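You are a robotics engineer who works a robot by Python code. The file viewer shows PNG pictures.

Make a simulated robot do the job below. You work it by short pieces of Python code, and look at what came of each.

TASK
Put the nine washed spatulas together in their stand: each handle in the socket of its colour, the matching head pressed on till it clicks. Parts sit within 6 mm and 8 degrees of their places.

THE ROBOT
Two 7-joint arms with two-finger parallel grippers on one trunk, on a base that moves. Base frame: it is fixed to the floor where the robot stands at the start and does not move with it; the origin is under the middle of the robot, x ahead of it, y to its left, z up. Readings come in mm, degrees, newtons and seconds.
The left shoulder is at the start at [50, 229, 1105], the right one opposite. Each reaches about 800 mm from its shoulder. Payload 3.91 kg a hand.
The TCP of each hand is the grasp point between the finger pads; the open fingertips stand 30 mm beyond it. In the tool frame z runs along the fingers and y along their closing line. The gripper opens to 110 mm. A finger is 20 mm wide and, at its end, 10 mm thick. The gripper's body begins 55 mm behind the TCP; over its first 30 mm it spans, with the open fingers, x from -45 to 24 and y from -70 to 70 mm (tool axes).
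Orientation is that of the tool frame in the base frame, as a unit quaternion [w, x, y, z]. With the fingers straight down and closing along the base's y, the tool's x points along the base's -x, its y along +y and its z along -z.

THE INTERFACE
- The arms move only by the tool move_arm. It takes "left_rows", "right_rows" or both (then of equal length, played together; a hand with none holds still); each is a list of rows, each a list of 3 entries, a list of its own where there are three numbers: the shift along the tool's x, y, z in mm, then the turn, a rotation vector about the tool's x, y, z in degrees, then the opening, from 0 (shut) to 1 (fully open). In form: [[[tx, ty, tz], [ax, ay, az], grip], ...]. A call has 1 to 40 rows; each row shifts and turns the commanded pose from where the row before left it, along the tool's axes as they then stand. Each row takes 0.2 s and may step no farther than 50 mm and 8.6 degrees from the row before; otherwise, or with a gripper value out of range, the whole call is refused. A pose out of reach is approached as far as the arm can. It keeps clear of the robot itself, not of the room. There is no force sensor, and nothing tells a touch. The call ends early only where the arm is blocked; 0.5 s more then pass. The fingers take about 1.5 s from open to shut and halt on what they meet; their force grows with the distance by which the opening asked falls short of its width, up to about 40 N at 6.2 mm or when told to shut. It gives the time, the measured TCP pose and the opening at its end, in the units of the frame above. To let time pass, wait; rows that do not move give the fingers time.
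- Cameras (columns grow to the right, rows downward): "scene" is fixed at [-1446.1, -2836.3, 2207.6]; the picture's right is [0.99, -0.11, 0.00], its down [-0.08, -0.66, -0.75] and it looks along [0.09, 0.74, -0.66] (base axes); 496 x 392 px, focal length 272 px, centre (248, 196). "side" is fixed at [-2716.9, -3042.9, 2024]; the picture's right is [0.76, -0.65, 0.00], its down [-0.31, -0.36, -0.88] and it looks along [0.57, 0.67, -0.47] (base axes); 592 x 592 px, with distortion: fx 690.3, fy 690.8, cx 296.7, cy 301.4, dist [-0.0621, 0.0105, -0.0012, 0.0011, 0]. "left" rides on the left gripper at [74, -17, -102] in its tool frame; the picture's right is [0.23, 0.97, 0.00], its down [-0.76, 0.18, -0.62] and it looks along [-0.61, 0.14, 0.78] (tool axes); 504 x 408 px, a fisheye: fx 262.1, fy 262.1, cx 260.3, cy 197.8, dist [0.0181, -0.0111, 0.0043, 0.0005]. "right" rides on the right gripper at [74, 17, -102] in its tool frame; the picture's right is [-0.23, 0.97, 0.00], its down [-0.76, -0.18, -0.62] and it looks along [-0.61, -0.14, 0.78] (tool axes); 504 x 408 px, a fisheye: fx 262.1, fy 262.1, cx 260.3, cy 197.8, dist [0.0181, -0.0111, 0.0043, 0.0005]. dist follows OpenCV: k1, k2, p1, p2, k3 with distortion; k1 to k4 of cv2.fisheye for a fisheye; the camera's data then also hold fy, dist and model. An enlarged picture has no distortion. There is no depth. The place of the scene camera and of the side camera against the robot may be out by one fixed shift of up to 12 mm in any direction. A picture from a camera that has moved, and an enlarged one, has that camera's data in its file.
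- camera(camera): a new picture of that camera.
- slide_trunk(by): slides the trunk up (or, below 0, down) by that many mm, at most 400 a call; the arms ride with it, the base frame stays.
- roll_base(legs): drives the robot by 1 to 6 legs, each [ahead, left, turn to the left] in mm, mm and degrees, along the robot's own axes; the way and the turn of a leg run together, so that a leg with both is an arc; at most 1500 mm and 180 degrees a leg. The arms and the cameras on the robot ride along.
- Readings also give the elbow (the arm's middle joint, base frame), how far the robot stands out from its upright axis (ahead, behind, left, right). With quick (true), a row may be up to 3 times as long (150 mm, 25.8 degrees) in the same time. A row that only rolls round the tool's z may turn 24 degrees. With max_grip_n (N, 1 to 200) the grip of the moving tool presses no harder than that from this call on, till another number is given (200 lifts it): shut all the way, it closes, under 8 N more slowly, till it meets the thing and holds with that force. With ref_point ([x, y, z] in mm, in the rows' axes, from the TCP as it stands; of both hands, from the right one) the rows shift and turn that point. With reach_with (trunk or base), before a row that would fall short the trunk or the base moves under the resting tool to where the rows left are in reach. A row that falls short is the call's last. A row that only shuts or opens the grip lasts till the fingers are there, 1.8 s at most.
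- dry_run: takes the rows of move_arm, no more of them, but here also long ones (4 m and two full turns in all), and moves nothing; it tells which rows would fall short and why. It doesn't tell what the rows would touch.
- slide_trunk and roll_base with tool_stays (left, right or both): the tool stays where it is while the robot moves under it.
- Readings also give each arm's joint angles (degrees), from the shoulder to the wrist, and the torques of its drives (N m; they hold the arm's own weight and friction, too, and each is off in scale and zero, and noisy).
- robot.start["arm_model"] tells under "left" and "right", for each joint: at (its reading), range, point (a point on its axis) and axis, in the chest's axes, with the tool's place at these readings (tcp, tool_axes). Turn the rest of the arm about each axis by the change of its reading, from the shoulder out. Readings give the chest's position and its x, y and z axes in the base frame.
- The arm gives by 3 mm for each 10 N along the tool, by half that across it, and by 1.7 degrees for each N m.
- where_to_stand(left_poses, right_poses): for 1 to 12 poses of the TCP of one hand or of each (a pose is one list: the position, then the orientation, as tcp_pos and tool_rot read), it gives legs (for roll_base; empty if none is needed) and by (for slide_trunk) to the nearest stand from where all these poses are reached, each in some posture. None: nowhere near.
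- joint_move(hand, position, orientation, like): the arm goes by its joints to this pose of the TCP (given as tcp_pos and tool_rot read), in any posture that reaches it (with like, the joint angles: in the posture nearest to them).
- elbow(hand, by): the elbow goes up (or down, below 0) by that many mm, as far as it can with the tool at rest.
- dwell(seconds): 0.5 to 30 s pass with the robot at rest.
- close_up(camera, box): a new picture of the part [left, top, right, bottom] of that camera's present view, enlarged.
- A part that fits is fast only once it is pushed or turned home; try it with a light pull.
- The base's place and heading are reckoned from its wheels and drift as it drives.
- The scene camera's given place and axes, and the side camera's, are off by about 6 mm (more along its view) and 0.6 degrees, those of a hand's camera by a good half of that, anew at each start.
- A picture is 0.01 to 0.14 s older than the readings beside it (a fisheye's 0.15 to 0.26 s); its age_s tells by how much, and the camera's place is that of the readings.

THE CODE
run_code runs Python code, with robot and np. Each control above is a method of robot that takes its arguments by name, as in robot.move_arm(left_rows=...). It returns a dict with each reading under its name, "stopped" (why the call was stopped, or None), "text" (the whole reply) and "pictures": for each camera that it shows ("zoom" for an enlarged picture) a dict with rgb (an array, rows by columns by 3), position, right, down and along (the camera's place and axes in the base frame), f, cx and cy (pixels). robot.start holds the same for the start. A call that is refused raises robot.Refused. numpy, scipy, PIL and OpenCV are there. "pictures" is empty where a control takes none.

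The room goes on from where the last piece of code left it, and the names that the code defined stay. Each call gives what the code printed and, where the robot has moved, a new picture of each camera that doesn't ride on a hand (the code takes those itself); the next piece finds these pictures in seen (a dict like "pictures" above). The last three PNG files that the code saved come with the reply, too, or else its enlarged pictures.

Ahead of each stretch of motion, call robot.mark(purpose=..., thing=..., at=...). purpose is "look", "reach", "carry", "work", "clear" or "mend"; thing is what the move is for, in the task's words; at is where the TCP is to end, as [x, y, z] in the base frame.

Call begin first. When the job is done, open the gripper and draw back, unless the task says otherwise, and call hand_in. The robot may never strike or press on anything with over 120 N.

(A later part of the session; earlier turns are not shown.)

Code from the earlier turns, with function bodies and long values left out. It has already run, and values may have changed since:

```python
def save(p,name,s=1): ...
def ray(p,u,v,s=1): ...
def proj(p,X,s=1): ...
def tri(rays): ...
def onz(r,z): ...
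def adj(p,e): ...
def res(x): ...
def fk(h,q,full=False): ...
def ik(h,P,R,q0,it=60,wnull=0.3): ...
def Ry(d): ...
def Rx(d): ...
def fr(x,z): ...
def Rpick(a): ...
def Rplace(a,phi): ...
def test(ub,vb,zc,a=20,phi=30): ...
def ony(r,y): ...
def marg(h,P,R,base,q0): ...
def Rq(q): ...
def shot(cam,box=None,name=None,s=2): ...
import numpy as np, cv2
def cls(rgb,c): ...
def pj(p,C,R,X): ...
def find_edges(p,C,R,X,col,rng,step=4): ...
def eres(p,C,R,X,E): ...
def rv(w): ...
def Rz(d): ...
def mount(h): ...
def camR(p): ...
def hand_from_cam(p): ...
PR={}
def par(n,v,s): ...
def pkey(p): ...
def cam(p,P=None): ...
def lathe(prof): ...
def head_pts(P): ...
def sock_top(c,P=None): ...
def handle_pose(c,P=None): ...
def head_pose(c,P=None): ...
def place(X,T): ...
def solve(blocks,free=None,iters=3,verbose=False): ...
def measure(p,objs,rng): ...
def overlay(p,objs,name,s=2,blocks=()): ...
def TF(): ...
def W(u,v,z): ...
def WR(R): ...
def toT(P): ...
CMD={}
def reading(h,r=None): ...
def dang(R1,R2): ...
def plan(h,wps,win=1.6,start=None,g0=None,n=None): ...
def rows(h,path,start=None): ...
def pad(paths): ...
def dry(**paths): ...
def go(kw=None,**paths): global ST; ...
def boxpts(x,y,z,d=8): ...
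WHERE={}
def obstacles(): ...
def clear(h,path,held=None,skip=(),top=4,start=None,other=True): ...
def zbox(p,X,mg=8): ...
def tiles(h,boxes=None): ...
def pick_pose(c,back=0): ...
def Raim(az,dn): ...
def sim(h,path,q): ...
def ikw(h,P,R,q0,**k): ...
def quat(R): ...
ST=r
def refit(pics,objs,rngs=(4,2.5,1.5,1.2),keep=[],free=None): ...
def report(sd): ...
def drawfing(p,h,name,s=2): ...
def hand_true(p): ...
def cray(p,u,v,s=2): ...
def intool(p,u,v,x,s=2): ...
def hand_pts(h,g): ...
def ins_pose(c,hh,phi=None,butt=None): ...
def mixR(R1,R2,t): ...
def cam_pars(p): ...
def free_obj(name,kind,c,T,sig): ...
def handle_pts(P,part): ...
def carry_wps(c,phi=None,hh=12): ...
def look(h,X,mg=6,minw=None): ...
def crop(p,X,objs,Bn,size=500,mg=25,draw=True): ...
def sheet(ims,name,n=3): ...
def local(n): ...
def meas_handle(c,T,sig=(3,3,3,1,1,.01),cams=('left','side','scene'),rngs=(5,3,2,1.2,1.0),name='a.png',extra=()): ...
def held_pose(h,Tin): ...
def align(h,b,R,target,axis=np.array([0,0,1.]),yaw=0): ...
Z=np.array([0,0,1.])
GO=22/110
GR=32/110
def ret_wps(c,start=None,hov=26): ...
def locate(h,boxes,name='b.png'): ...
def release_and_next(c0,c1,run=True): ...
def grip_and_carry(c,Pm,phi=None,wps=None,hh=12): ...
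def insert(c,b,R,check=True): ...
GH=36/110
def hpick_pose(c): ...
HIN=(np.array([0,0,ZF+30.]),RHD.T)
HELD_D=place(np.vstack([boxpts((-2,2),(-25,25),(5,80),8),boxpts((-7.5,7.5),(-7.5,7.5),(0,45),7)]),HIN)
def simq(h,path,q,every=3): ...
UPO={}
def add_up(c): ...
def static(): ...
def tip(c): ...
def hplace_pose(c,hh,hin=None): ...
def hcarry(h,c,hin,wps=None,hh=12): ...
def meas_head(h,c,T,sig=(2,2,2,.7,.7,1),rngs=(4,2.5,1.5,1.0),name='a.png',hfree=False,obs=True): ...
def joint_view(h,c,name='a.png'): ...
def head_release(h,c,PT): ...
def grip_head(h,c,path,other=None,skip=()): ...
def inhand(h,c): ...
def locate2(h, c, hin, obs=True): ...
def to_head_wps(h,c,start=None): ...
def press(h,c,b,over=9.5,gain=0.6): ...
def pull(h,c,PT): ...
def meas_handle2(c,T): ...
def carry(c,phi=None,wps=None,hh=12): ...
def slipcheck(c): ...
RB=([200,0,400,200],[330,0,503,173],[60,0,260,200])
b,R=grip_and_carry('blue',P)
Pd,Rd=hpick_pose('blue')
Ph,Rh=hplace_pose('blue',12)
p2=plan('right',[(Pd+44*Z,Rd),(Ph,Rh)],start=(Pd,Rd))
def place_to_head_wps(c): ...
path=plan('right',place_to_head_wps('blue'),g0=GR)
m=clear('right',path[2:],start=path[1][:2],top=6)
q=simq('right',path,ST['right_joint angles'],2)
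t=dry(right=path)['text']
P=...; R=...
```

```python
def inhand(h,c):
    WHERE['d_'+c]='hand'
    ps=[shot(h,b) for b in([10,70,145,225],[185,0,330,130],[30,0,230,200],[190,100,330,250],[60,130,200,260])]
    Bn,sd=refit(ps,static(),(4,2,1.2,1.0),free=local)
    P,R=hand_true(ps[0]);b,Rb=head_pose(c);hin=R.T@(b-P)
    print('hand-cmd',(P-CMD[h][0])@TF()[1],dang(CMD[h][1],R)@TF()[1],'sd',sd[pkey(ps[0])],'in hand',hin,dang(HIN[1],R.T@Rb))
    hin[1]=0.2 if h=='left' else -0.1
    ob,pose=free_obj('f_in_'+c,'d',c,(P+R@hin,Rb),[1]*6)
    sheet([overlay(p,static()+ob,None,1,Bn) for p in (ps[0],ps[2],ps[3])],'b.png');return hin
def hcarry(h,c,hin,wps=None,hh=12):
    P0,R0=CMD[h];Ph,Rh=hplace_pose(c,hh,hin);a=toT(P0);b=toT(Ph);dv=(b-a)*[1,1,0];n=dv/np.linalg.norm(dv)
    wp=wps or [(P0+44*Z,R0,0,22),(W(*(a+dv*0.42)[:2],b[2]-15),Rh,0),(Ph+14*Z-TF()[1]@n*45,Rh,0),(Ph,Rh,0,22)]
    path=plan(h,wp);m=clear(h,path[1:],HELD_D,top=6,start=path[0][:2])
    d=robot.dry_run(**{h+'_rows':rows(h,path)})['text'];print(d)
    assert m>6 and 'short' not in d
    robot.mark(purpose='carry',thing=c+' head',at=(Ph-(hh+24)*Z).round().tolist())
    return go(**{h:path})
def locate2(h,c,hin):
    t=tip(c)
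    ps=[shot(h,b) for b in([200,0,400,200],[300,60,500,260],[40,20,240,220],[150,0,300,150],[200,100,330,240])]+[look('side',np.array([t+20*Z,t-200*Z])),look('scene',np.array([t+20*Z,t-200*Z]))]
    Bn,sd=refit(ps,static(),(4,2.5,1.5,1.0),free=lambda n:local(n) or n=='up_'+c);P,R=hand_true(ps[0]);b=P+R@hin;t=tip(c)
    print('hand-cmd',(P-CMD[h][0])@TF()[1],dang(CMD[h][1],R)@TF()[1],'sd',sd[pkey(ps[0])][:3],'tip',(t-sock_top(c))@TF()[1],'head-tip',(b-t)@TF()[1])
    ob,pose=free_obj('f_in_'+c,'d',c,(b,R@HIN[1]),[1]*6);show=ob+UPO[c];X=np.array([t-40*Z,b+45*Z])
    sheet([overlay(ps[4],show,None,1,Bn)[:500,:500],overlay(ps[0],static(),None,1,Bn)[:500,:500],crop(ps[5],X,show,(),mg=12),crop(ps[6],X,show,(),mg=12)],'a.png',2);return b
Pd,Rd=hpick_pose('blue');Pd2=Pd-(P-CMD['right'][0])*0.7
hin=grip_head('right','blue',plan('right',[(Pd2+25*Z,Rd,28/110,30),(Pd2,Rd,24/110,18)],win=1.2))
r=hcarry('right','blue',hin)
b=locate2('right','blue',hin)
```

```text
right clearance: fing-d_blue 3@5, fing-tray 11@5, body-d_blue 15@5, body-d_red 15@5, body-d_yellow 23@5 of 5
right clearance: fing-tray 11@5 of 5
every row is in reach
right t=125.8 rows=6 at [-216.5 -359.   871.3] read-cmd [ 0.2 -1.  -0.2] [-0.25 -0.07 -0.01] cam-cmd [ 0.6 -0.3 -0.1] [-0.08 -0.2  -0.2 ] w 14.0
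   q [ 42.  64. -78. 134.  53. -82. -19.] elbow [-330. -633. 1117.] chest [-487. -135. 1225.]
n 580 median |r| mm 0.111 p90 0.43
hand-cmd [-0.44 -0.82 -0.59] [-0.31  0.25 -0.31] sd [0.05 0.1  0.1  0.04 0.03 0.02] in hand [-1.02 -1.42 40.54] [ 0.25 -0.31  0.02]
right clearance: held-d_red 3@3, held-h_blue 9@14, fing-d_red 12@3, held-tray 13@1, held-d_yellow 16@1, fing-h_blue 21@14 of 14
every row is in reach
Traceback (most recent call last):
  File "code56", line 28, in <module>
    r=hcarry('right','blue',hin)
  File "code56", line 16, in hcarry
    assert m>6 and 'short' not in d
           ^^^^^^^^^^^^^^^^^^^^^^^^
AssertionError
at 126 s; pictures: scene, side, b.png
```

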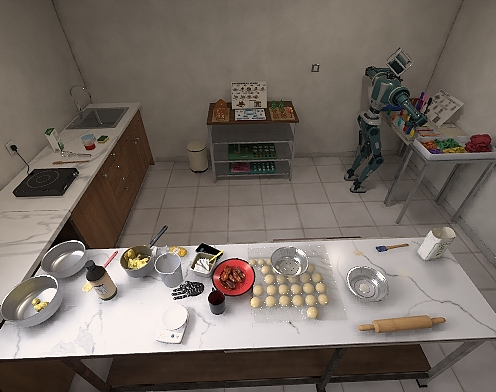

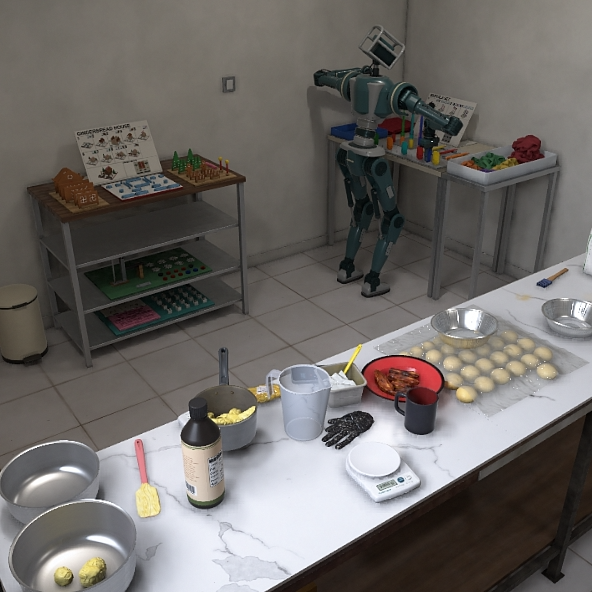

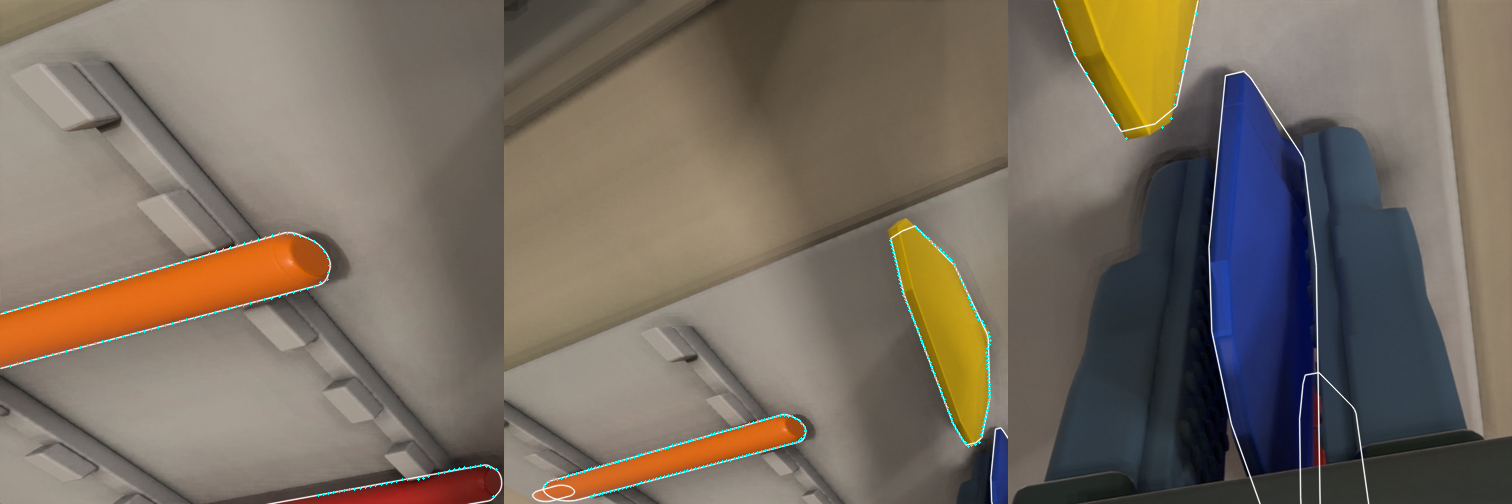

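```python
def hcarry(h,c,hin,wps=None,hh=12):
    P0,R0=CMD[h];Ph,Rh=hplace_pose(c,hh,hin);a=toT(P0);b=toT(Ph);dv=(b-a)*[1,1,0];n=dv/np.linalg.norm(dv)
    wp=wps or [(P0+42*Z,R0,0,22),(P0+88*Z+TF()[1]@[22,0,0],R0,0),(W(*(a+dv*0.45)[:2],b[2]-10),Rh,0),(Ph+14*Z-TF()[1]@n*45,Rh,0),(Ph,Rh,0,22)]
    path=plan(h,wp);m=clear(h,path[1:],HELD_D,top=6,start=path[0][:2])
    d=robot.dry_run(**{h+'_rows':rows(h,path)})['text'];print(d)
    assert m>6 and 'short' not in d
    robot.mark(purpose='carry',thing=c+' head',at=(Ph-(hh+24)*Z).round().tolist())
    return go(**{h:path})
hin=np.array([-1.0,-0.1,40.5])
r=hcarry('right','blue',hin)
b=locate2('right','blue',hin)
```

```text
right clearance: held-h_blue 9@14, held-tray 13@1, held-d_red 13@3, held-d_yellow 16@2, fing-h_blue 21@14, fing-tray 25@1 of 14
every row is in reach
right t=129.2 rows=15 at [  -0.1  -81.2 1094.1] read-cmd [ 0.7 -0.8 -1.9] [-0.24  0.09 -0.01] cam-cmd [-1.3  1.   0.3] [-0.21  0.12 -0.19] w 13.9
   q [  91.    1.  -80.   70.   88. -100.  -21.] elbow [-126. -348. 1237.] chest [-486. -135. 1224.]
n 2545 median |r| mm 0.212 p90 0.90
hand-cmd [-1.6   0.41 -1.89] [-0.19  0.22 -0.13] sd [0.14 0.15 0.09] tip [ -0.24  -0.46 154.3 ] head-tip [-1.52  0.73 10.12]
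at 129 s; pictures: scene, side, a.png
```

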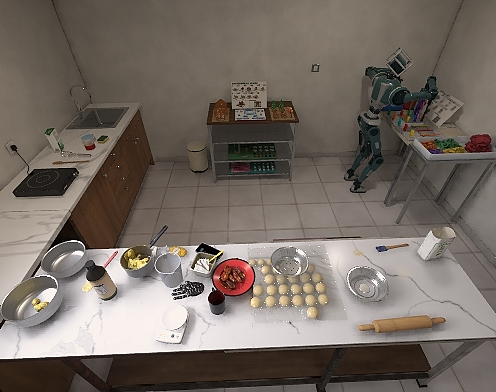

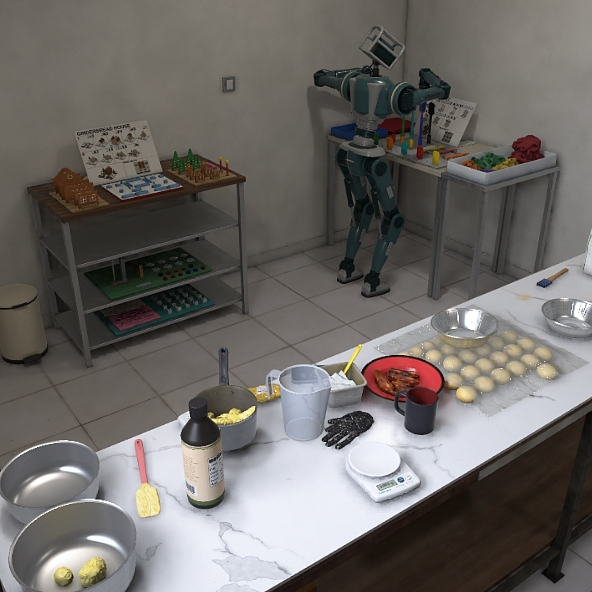

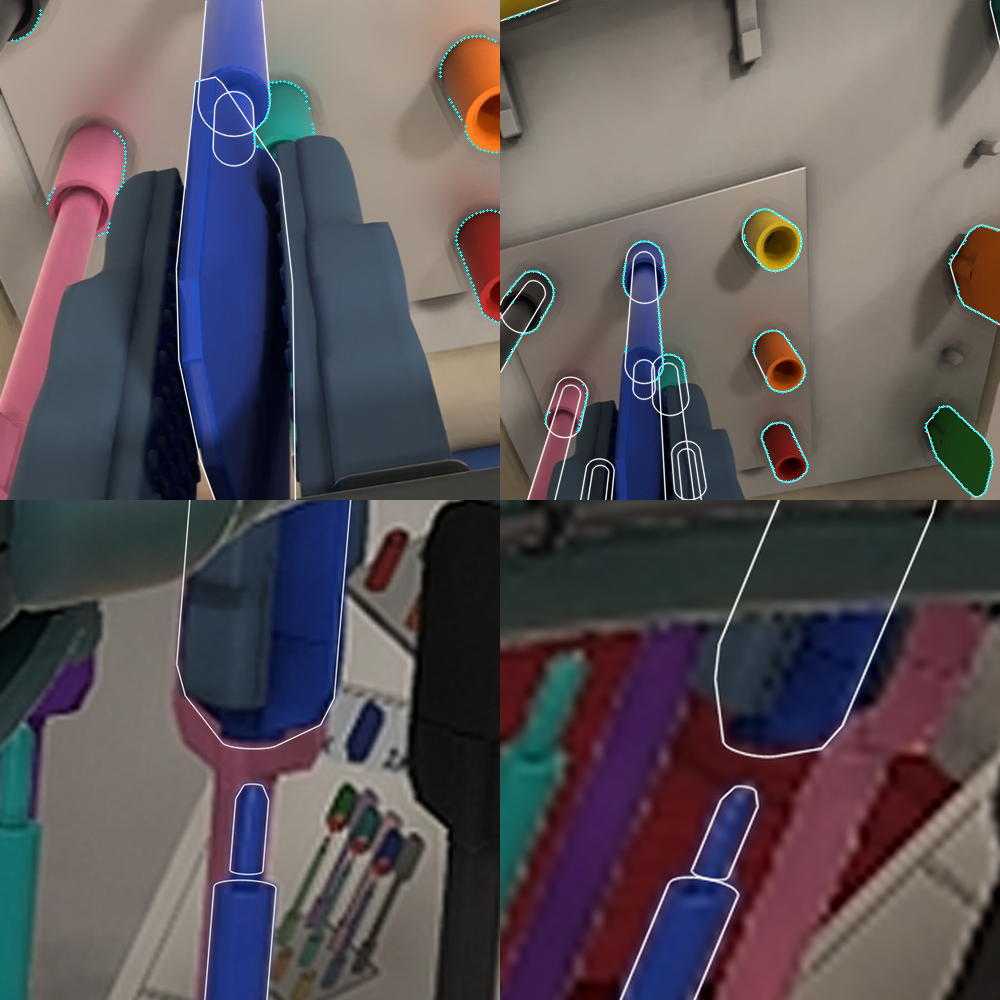

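```python
def joint_view(h,c,name='a.png'):
    t=tip(c);X=np.array([t-45*Z,t+15*Z])
    ps=[look('side',X),shot(h,[215,115,305,205] if h=='left' else [215,105,305,195]),look('scene',X)]
    ims=[crop(ps[0],X,[],(),mg=10,draw=False),np.asarray(ps[1]['rgb'],np.uint8)[:500,:500],crop(ps[2],X,[],(),mg=10,draw=False)]
    ims=[(255*(i/255.)**0.7).astype('uint8') for i in ims]
    if name: sheet(ims,name)
    return ims
def press_pull(h,c,b):
    PT,dz=press(h,c,b)
    i1=joint_view(h,c,None)
    if 6<dz<12 and not ST['stopped']:
        pull(h,c,PT);i1+=joint_view(h,c,None)
    sheet(i1,'a.png');return PT
PT=press_pull('right','blue',b+0.8*Z)
```

```text
right t=131.1 rows=8 at [   0.8  -81.7 1048.6] read-cmd [-0.3 -0.8  9.5] [ 0.07 -0.25 -0.17] cam-cmd [-0.1  1.1  8.8] [ 0.11 -0.25 -0.19] w 13.9
   q [ 88.   2. -83.  70.  86. -96. -21.] elbow [-125. -351. 1219.] chest [-487. -135. 1226.]
give 9.2 [8.61, 0.29, 0.77, 0.01, -0.01, 0.04, -0.05]
right t=132.0 rows=2 at [   0.8  -81.7 1063.6] read-cmd [-1.2 -0.3 -0.3] [-0.16  0.01 -0.01] cam-cmd [-0.5 -0.9 -0.6] [-0.12  0.08 -0.15] w 13.9
   q [ 88.   2. -83.  71.  86. -96. -21.] elbow [-127. -353. 1220.] chest [-487. -136. 1228.]
[19.12, -0.17, 4.38, 0.2, 0.0, -0.12, -0.1]
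at 132 s; pictures: scene, side, a.png
```

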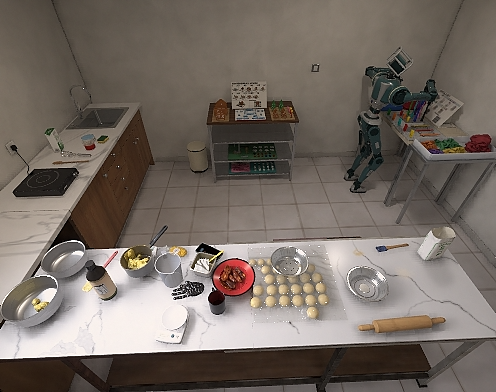

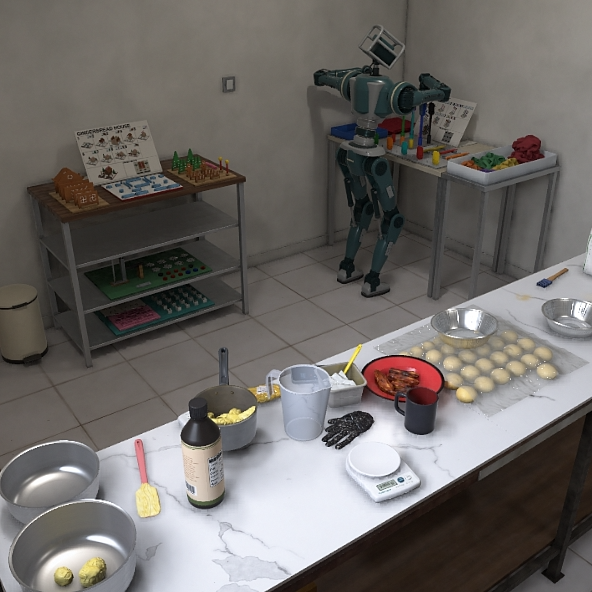

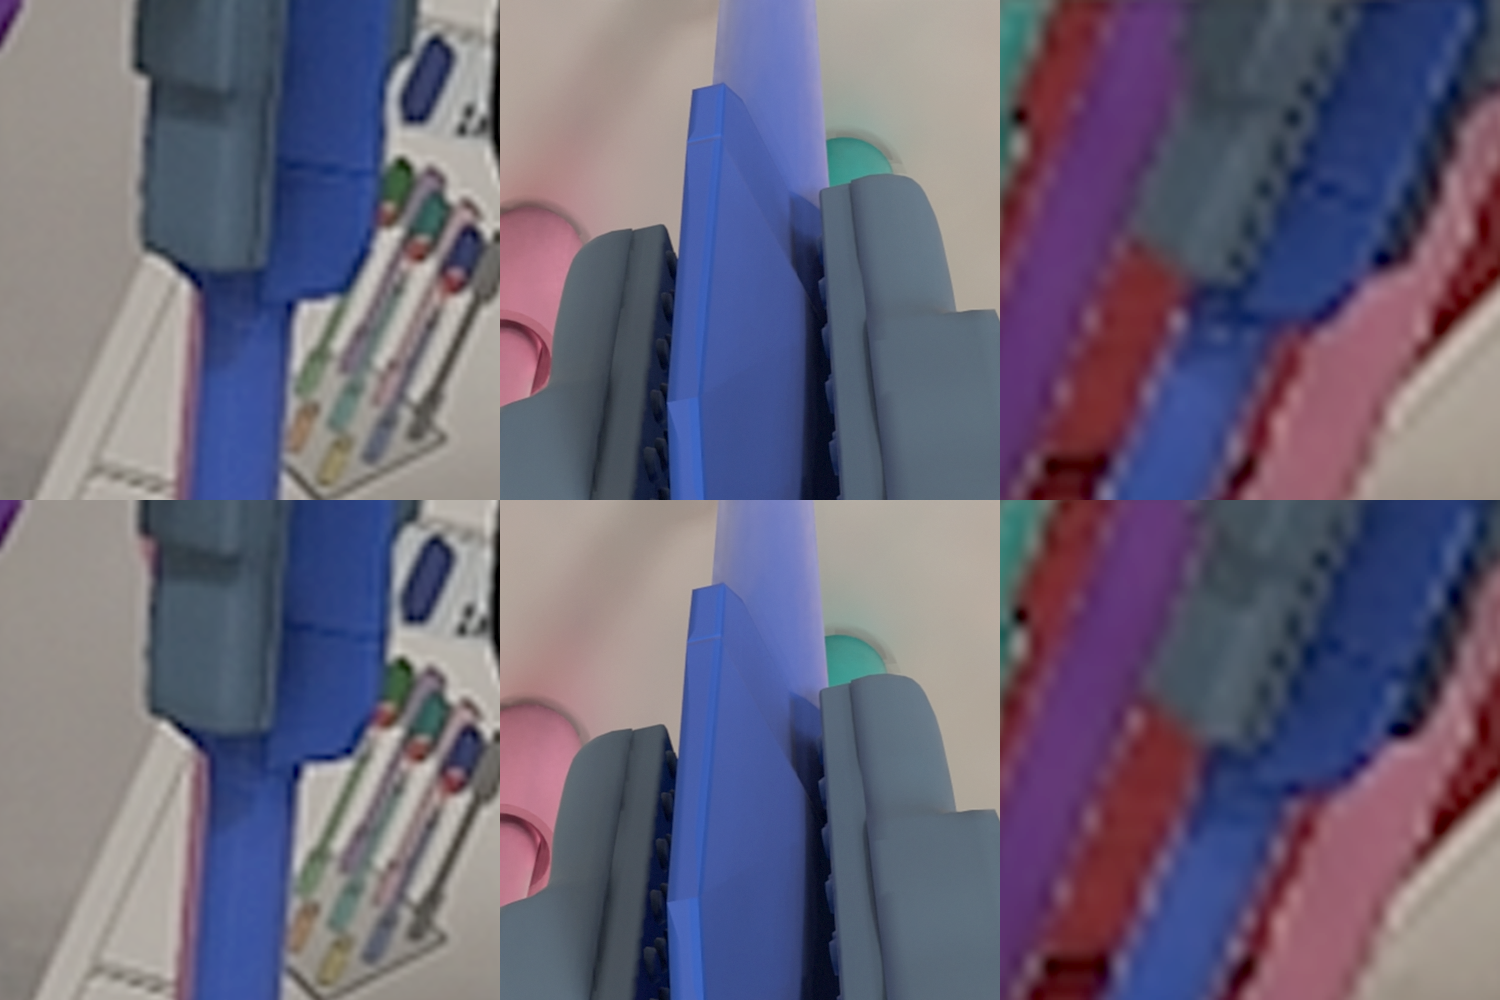

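```python
go(right=head_release('right','blue',PT))
P,R=CMD['right'];a=toT(P);Pk,Rk=pick_pose('red')
pr_=plan('right',[(P+98*Z,R,GH,34),(W(0,-175,a[2]+92),mixR(R,Rk,0.25),GH),(W(20,-300,985),mixR(R,Rk,0.9),GO),(Pk+48*Z,Rk,GO),(Pk+26*Z,Rk,GO,18)])
m=clear('right',pr_,top=6);q=simq('right',pr_,ST['right_joint angles'],4);assert m>6
Pd,Rd=hpick_pose('green')
pl_=plan('left',[(Pd+92*Z+TF()[1]@[10,40,8],Rd,GH),(Pd+80*Z,Rd,GH),(Pd+25*Z,Rd,28/110,30),(Pd,Rd,24/110,18)],n=len(pr_))
q=simq('left',pl_,ST['left_joint angles'],4)
hin=grip_head('left','green',pl_,other=dict(right=pr_))
```

```text
right t=132.7 rows=2 at [   0.8  -81.7 1057.6] read-cmd [ 0.2 -1.2 -0.3] [-0.32  0.18 -0.01] cam-cmd [-0.9  1.3  0.9] [-0.12  0.09 -0.2 ] w 30.1
   q [ 88.   1. -83.  70.  86. -96. -21.] elbow [-129. -352. 1219.] chest [-487. -136. 1228.]
right clearance: fing-d_blue 7@1, fing-h_blue 7@1, fing-h_red 8@18, body-d_black 17@1, body-d_blue 17@1, body-d_pink 21@1 of 18
4 [102.   3. -86.  68. 100. -98. -26.] 0 0 17
8 [100.  21. -90.  79. 106. -96. -63.] 0 0 19
12 [  91.   27.  -93.   75.  105.  -94. -105.] 0 0 21
16 [  79.   25.  -96.   62.   98.  -92. -142.] 0 0 23
18 [  76.   24.  -95.   59.   96.  -91. -145.] 0 0 24
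4 [ 80.  91. -80. 133. -90.  89. -48.] 0 0 11
8 [  70.   82.  -84.  140. -102.   83.  -32.] 0 0 4
12 [  63.   71.  -88.  140. -114.   82.  -19.] 0 0 4
16 [  56.   68.  -91.  135. -123.   77.  -19.] 0 0 9
18 [  54.   67.  -91.  134. -125.   76.  -19.] 0 0 10
left clearance: fing-d_green 4@18, fing-tray 12@18, body-d_green 16@18, body-d_orange 44@18, body-bluetray 58@18 of 18
left clearance: fing-tray 12@18 of 18
every row is in reach
left t=137.4 rows=19 at [-215.6  104.4  872.2] read-cmd [-0.3 -0.2  0.3] [-0.33 -0.15 -0.33] cam-cmd [0.  0.9 0. ] [-0.12 -0.21 -0.13] w 14.3
   q [  64.   67. -102.  134. -124.   72.  -17.] elbow [-312.  374. 1163.] chest [-487. -136. 1226.]
right t=137.4 rows=19 at [  22.3 -314.5  892.7] read-cmd [ 0.1 -1.3 -0.1] [-0.25  0.2  -0.35] cam-cmd [-0.8 -1.1 -0.6] [-0.2   0.26 -0.49] w 22.7
   q [  72.   24.  -87.   60.   90.  -94. -144.] elbow [-160. -472. 1138.] chest [-487. -136. 1226.]
n 310 median |r| mm 0.068 p90 0.22
hand-cmd [-0.69  0.65 -1.36] [-0.13 -0.13 -0.04] sd [0.14 0.15 0.15 0.05 0.05 0.04] in hand [ 0.56 -0.6  40.65] [-0.13 -0.13 -0.47]
at 137 s; pictures: scene, side, b.png
```

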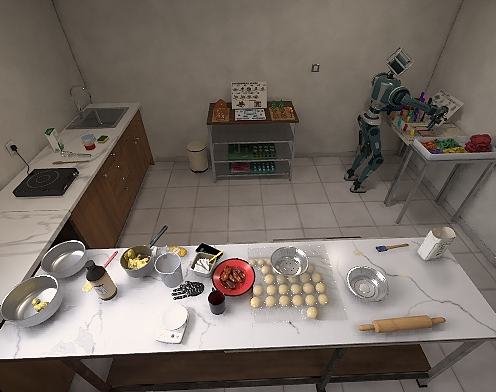

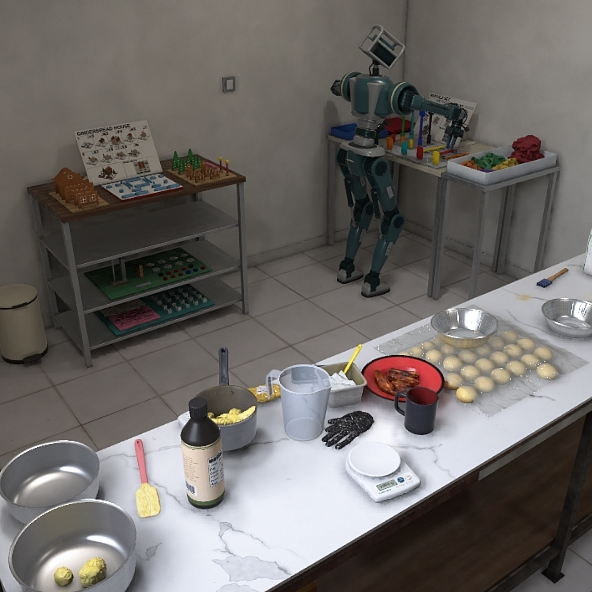

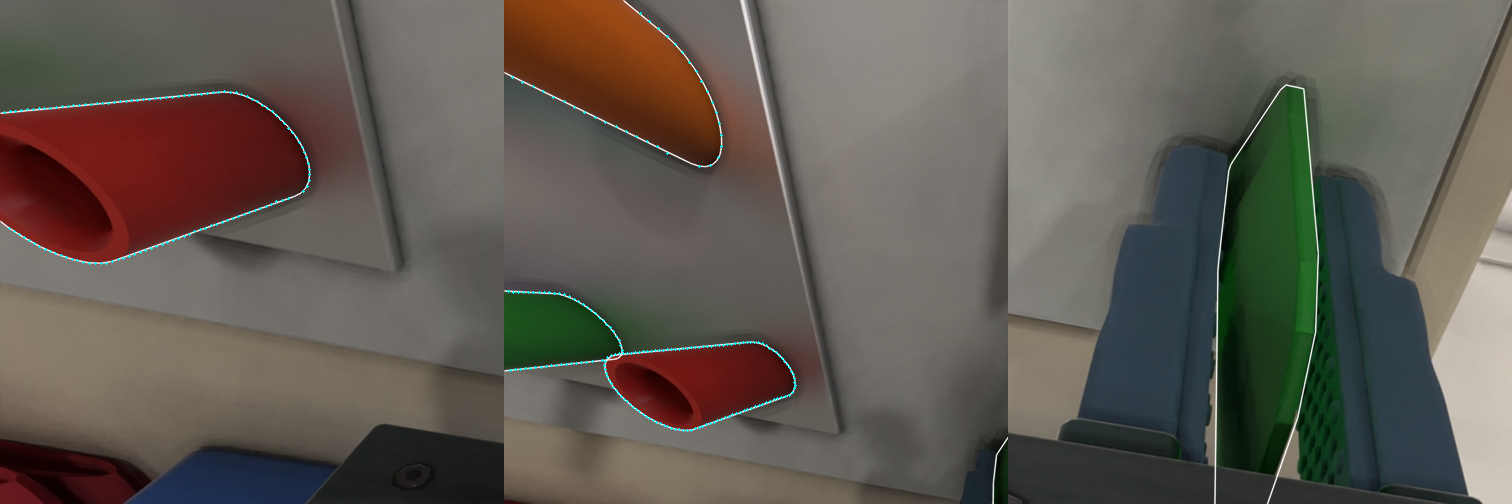

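```python
r=hcarry('left','green',hin)
b=locate2('left','green',hin)
```

```text
left clearance: held-h_green 9@12, held-tray 13@1, fing-h_green 21@12, fing-tray 25@1, fing-d_purple 49@12, held-h_teal 50@12 of 12
every row is in reach
left t=140.4 rows=13 at [   0.2   80.8 1094.3] read-cmd [ 0.5 -0.3 -0.2] [-0.25 -0.07 -0.33] cam-cmd [-0.7  0.2 -1.2] [-0.23 -0.15 -0.12] w 14.2
   q [ 93.  45. -84.  95. -87.  98. -39.] elbow [-204.  302. 1239.] chest [-487. -134. 1223.]
n 2106 median |r| mm 0.223 p90 0.92
hand-cmd [-2.55  0.91 -0.36] [-0.21 -0.12 -0.08] sd [0.07 0.08 0.07] tip [ -0.35   1.08 154.29] head-tip [-2.12 -0.32 11.67]
at 140 s; pictures: scene, side, a.png
```

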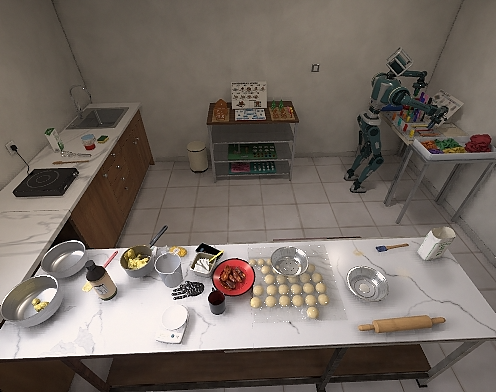

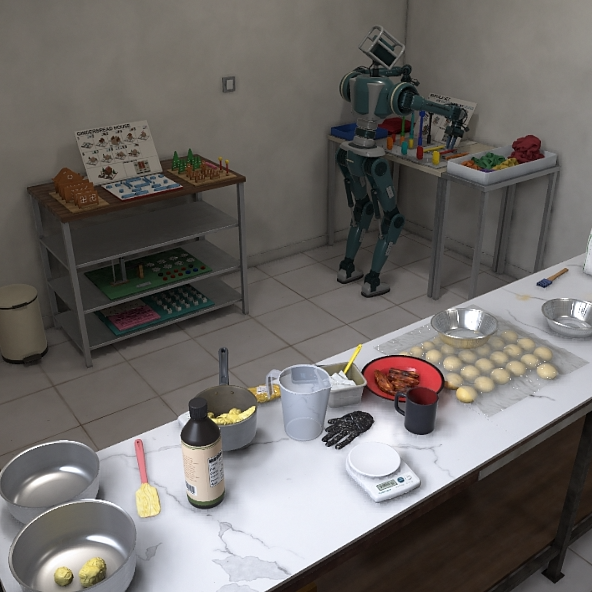

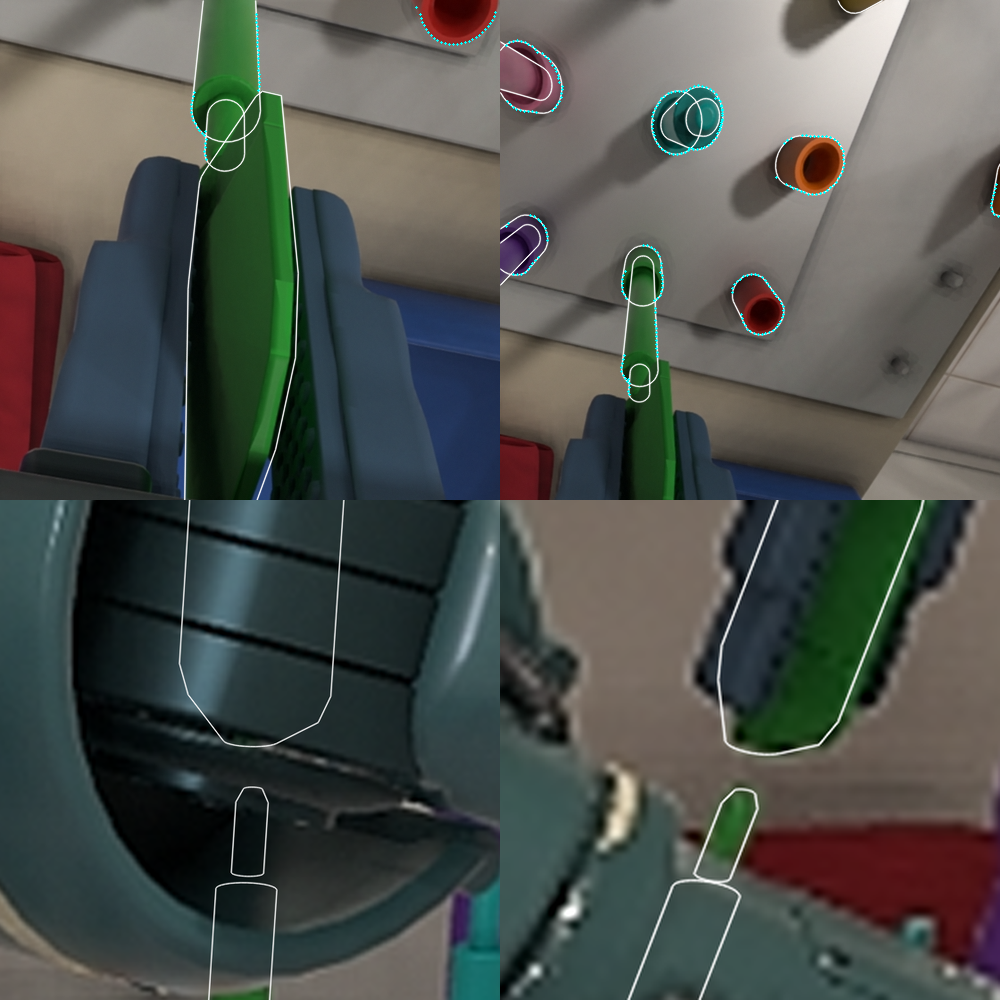

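```python
PT=press_pull('left','green',b+TF()[1]@np.array([0,-0.8,0]))
```

```text
left t=142.2 rows=8 at [   1.5   81.5 1048. ] read-cmd [ 1.  -2.5 10. ] [-0.43 -0.55 -0.17] cam-cmd [-0.3 -2.   9.4] [-0.35 -0.6  -0.07] w 14.2
   q [ 89.  45. -85.  96. -90.  94. -40.] elbow [-202.  300. 1220.] chest [-488. -135. 1225.]
give 9.7 [4.11, -0.73, 0.48, -0.66, -0.21, -0.25, -0.02]
left t=143.0 rows=2 at [   1.5   81.5 1063. ] read-cmd [-0.8 -1.5  1.1] [-0.25 -0.23 -0.17] cam-cmd [ 0.5 -2.7  1.7] [-0.23 -0.26 -0.11] w 14.2
   q [ 90.  45. -85.  96. -90.  95. -40.] elbow [-204.  300. 1228.] chest [-487. -135. 1224.]
[12.7, -0.31, 6.24, -0.29, -0.01, 0.08, 0.06]
at 143 s; pictures: scene, side, a.png
```

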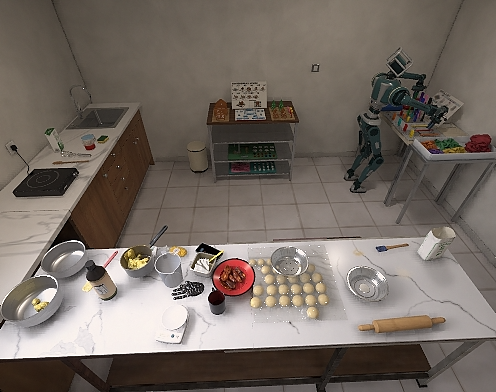

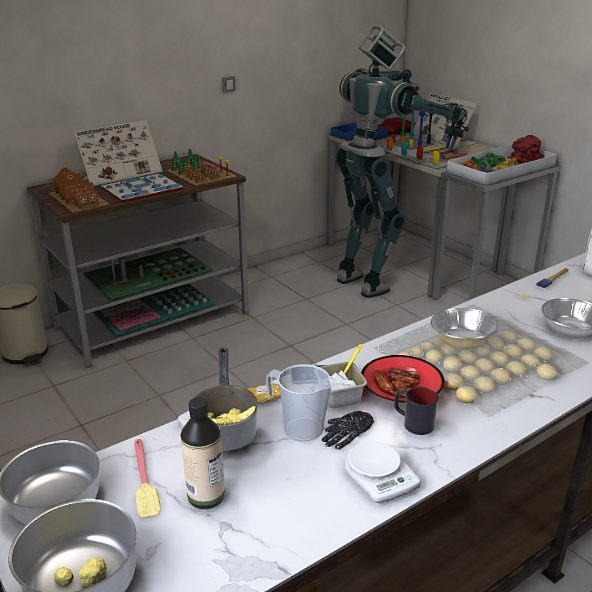

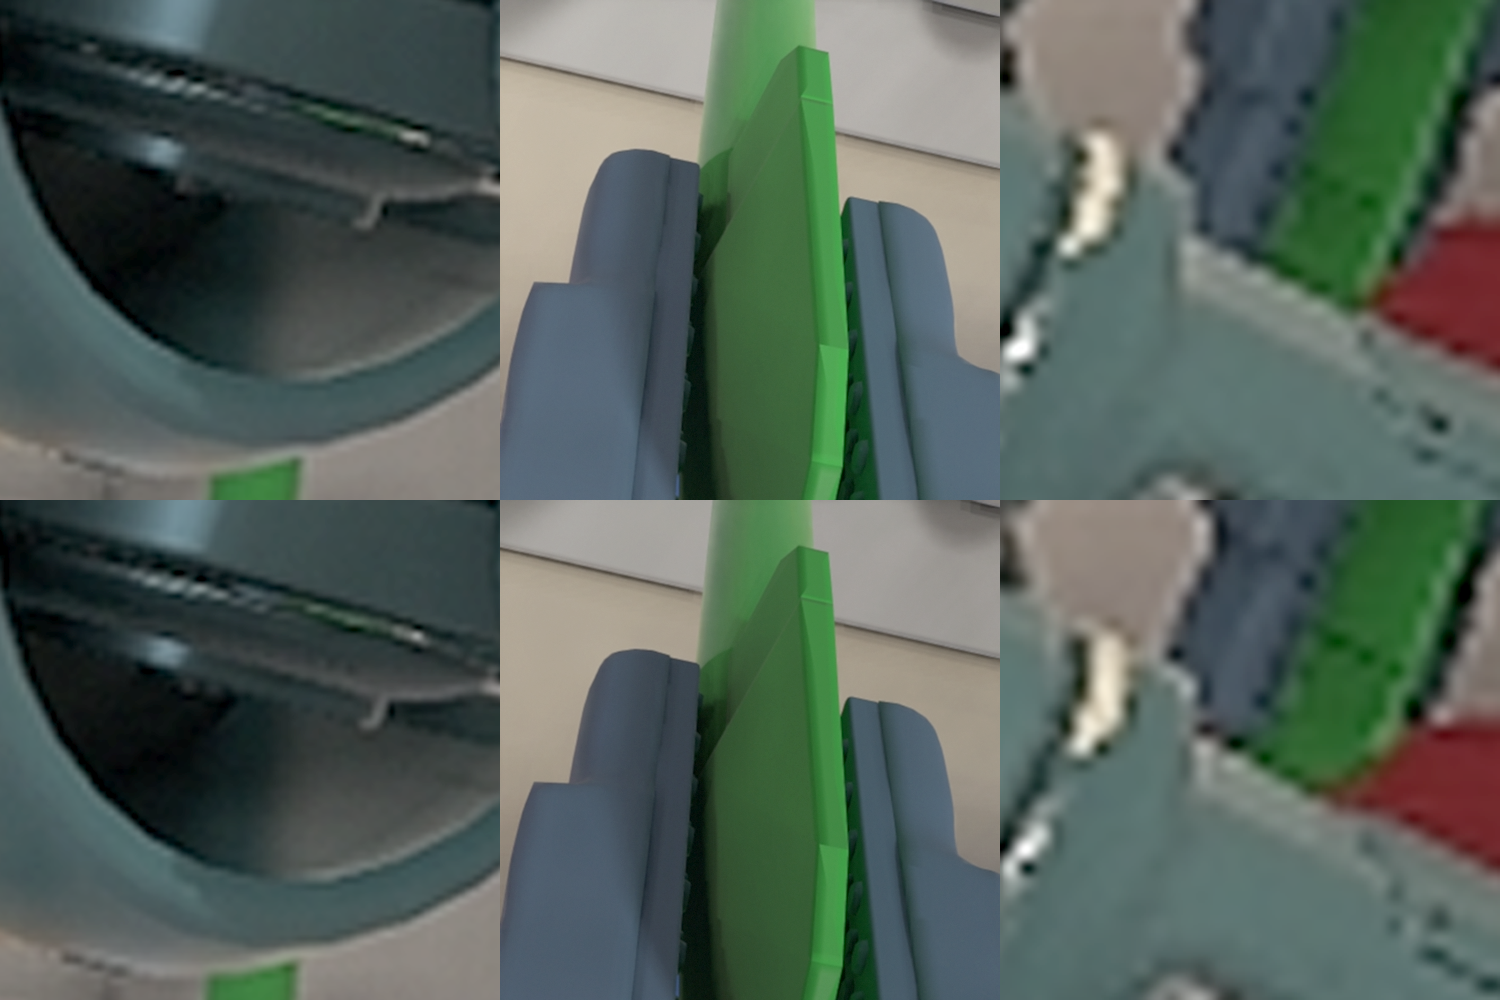

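```python
go(left=head_release('left','green',PT))
hin=grip_head('left','teal',plan('left',to_head_wps('left','teal')))
r=hcarry('left','teal',hin)
b=locate2('left','teal',hin)
```

```text
left t=143.7 rows=2 at [   1.5   81.5 1057. ] read-cmd [ 1.1 -1.4 -0.2] [-0.33 -0.15 -0.17] cam-cmd [ 1.3 -1.   0.5] [-0.23 -0.22 -0.15] w 30.2
   q [ 89.  45. -85.  96. -90.  94. -40.] elbow [-205.  301. 1221.] chest [-487. -135. 1224.]
left clearance: fing-d_teal 4@18, fing-h_green 6@1, fing-d_green 6@1, fing-tray 12@18, body-d_teal 16@18 of 18
left clearance: fing-h_green 6@1 of 18
every row is in reach
Traceback (most recent call last):
  File "code62", line 3, in <module>
    hin=grip_head('left','teal',plan('left',to_head_wps('left','teal')))
  File "code42", line 15, in grip_head
    assert m>6 and 'short' not in d
           ^^^^^^^^^^^^^^^^^^^^^^^^
AssertionError
at 145 s; pictures: scene, side
```

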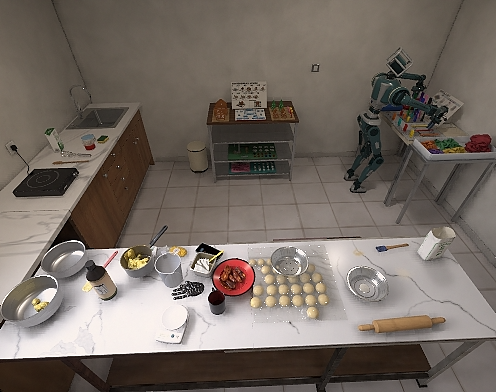

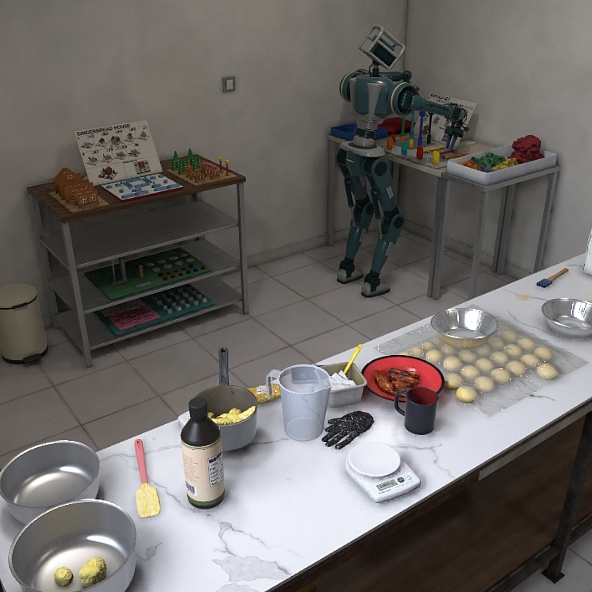

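```python
def grip_head(h,c,path,other=None,skip=()):
    Pd,Rd=path[-1][:2]
    clear(h,path,top=5,skip=skip);m=clear(h,path,top=1,skip=['d_'+c]+list(skip))
    paths={h:path+[(Pd,Rd,0)]};paths.update(other or {})
    d=robot.dry_run(**{k+'_rows':rows(k,p) for k,p in pad(paths).items()})['text'];print(d)
    assert m>4.5 and 'short' not in d
    robot.mark(purpose='reach',thing=c+' head',at=Pd.round().tolist())
    r=go(**paths);assert 13<r[h+'_gripper_width']<16.5
    return inhand(h,c)
hin=grip_head('left','teal',plan('left',to_head_wps('left','teal')))
r=hcarry('left','teal',hin)
b=locate2('left','teal',hin)
```

```text
left clearance: fing-d_teal 4@18, fing-h_green 6@1, fing-d_green 6@1, fing-tray 12@18, body-d_teal 16@18 of 18
left clearance: fing-h_green 6@1 of 18
every row is in reach
left t=149.2 rows=19 at [-215.5 -160.5  872.2] read-cmd [-1.6 -0.3  0.2] [-0.16  0.01 -0.26] cam-cmd [-0.5  1.2  0.9] [-0.15 -0.05 -0.05] w 14.4
   q [  74.    8. -109.  112. -113.   76.   19.] elbow [-142.  122. 1140.] chest [-486. -135. 1229.]
n 266 median |r| mm 0.068 p90 0.20
hand-cmd [-0.84 -0.5  -0.33] [-0.3   0.03  0.1 ] sd [0.1  0.19 0.14 0.05 0.03 0.03] in hand [-0.72 -0.86 41.67] [ 0.03 -0.3   0.18]
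left clearance: held-h_teal 10@13, held-tray 13@1, held-d_blue 18@11, fing-d_blue 19@10, fing-h_teal 22@13, fing-tray 25@1 of 13
every row is in reach
left t=152.3 rows=14 at [   0.2   -0.7 1095.3] read-cmd [ 1.3 -0.7 -0.3] [-0.24  0.09 -0.25] cam-cmd [ 0.6 -0.  -2.5] [-0.03  0.04 -0.02] w 14.4
   q [ 95.  33. -87.  93. -86.  96. -30.] elbow [-168.  245. 1253.] chest [-486. -135. 1229.]
n 2273 median |r| mm 0.212 p90 1.00
hand-cmd [-3.   -1.65 -1.41] [-0.06  0.07  0.02] sd [0.13 0.13 0.06] tip [ -5.33  -5.51 156.41] head-tip [2.27 3.81 8.49]
at 152 s; pictures: scene, side, b.png, a.png
```

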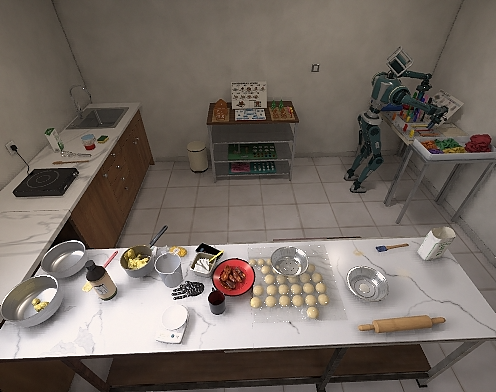

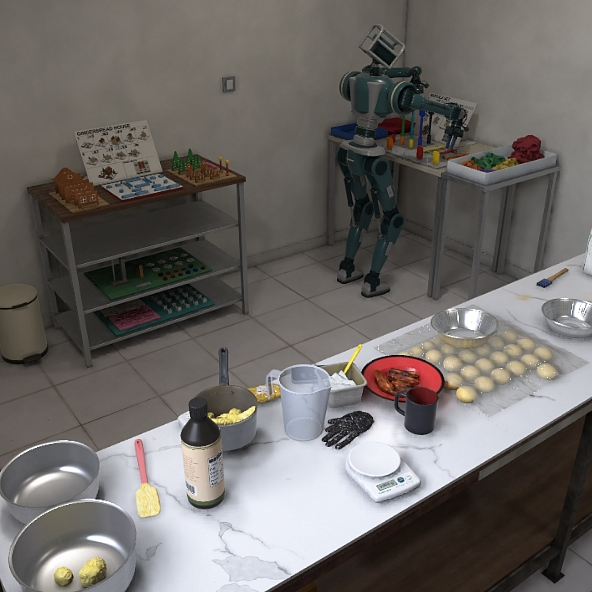

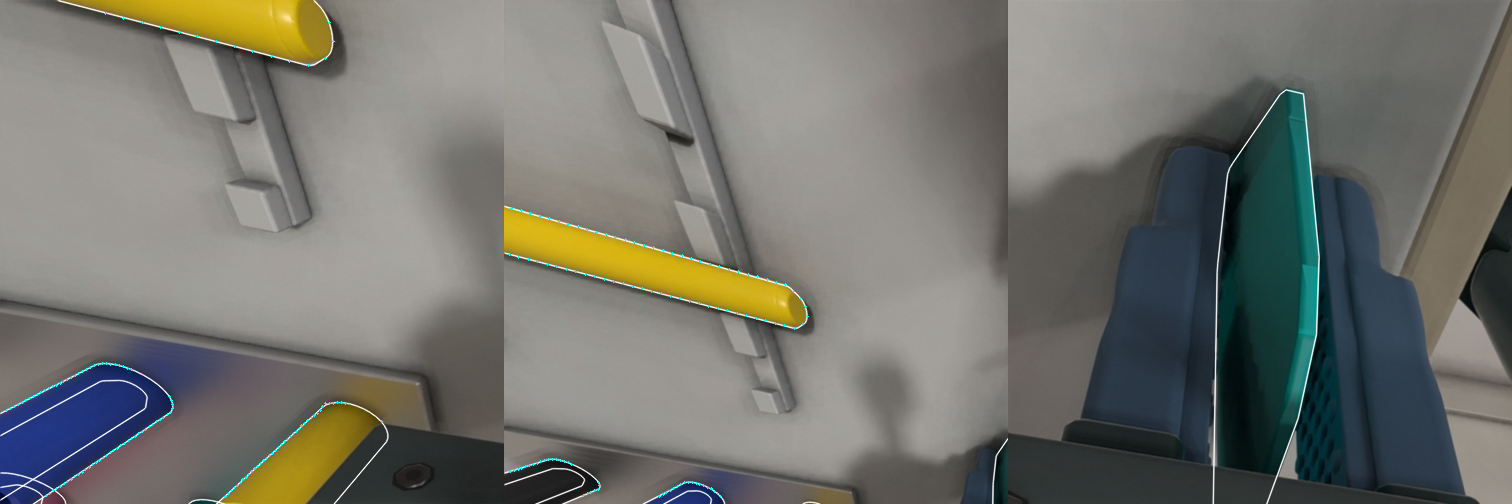

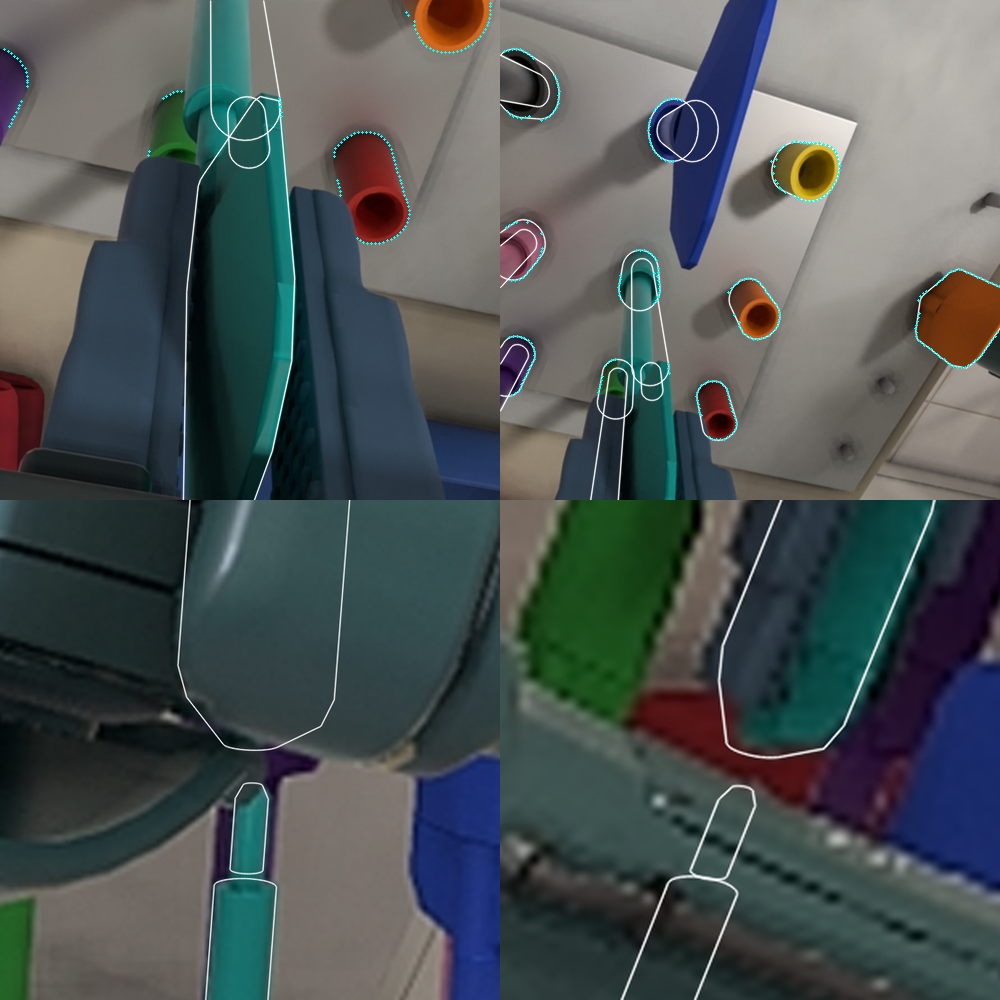

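```python
def locate2(h,c,hin):
    PR['up_'+c][:]=0;t=tip(c)
    ps=[shot(h,b) for b in([200,0,400,200],[300,60,500,260],[40,20,240,220],[150,0,300,150],[200,100,330,240])]+[look('side',np.array([t+20*Z,t-200*Z])),look('scene',np.array([t+20*Z,t-200*Z]))]
    st=[o for o in static() if not o.startswith('up_')]
    Bn,sd=refit(ps,st,(4,2.5,1.5,1.0),free=local)
    for rng in(2.0,1.2,0.8):
        Bh=sum([measure(p,UPO[c][:1] if p['cam']==h else UPO[c],rng) for p in ps],[])
        solve(Bn+Bh,free=lambda n:local(n) or n=='up_'+c)
    P,R=hand_true(ps[0]);b=P+R@hin;t=tip(c)
    print('hand-cmd',(P-CMD[h][0])@TF()[1],dang(CMD[h][1],R)@TF()[1],'sd',sd[pkey(ps[0])][:3],'tip',(t-sock_top(c))@TF()[1],'head-tip',(b-t)@TF()[1])
    ob,pose=free_obj('f_in_'+c,'d',c,(b,R@HIN[1]),[1]*6);show=ob+UPO[c];X=np.array([t-40*Z,b+45*Z])
    sheet([overlay(ps[4],show,None,1,Bn+Bh)[:500,:500],overlay(ps[0],st+UPO[c],None,1,Bn)[:500,:500],crop(ps[5],X,show,Bh,mg=12),crop(ps[6],X,show,(),mg=12)],'a.png',2);return b
b=locate2('left','teal',hin)
```

```text
n 1765 median |r| mm 0.172 p90 0.85
hand-cmd [-2.98 -1.91 -1.45] [0.   0.08 0.02] sd [0.17 0.19 0.08] tip [  0.43  -0.05 153.22] head-tip [-3.47 -1.86 11.64]
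at 152 s; pictures: a.png
```

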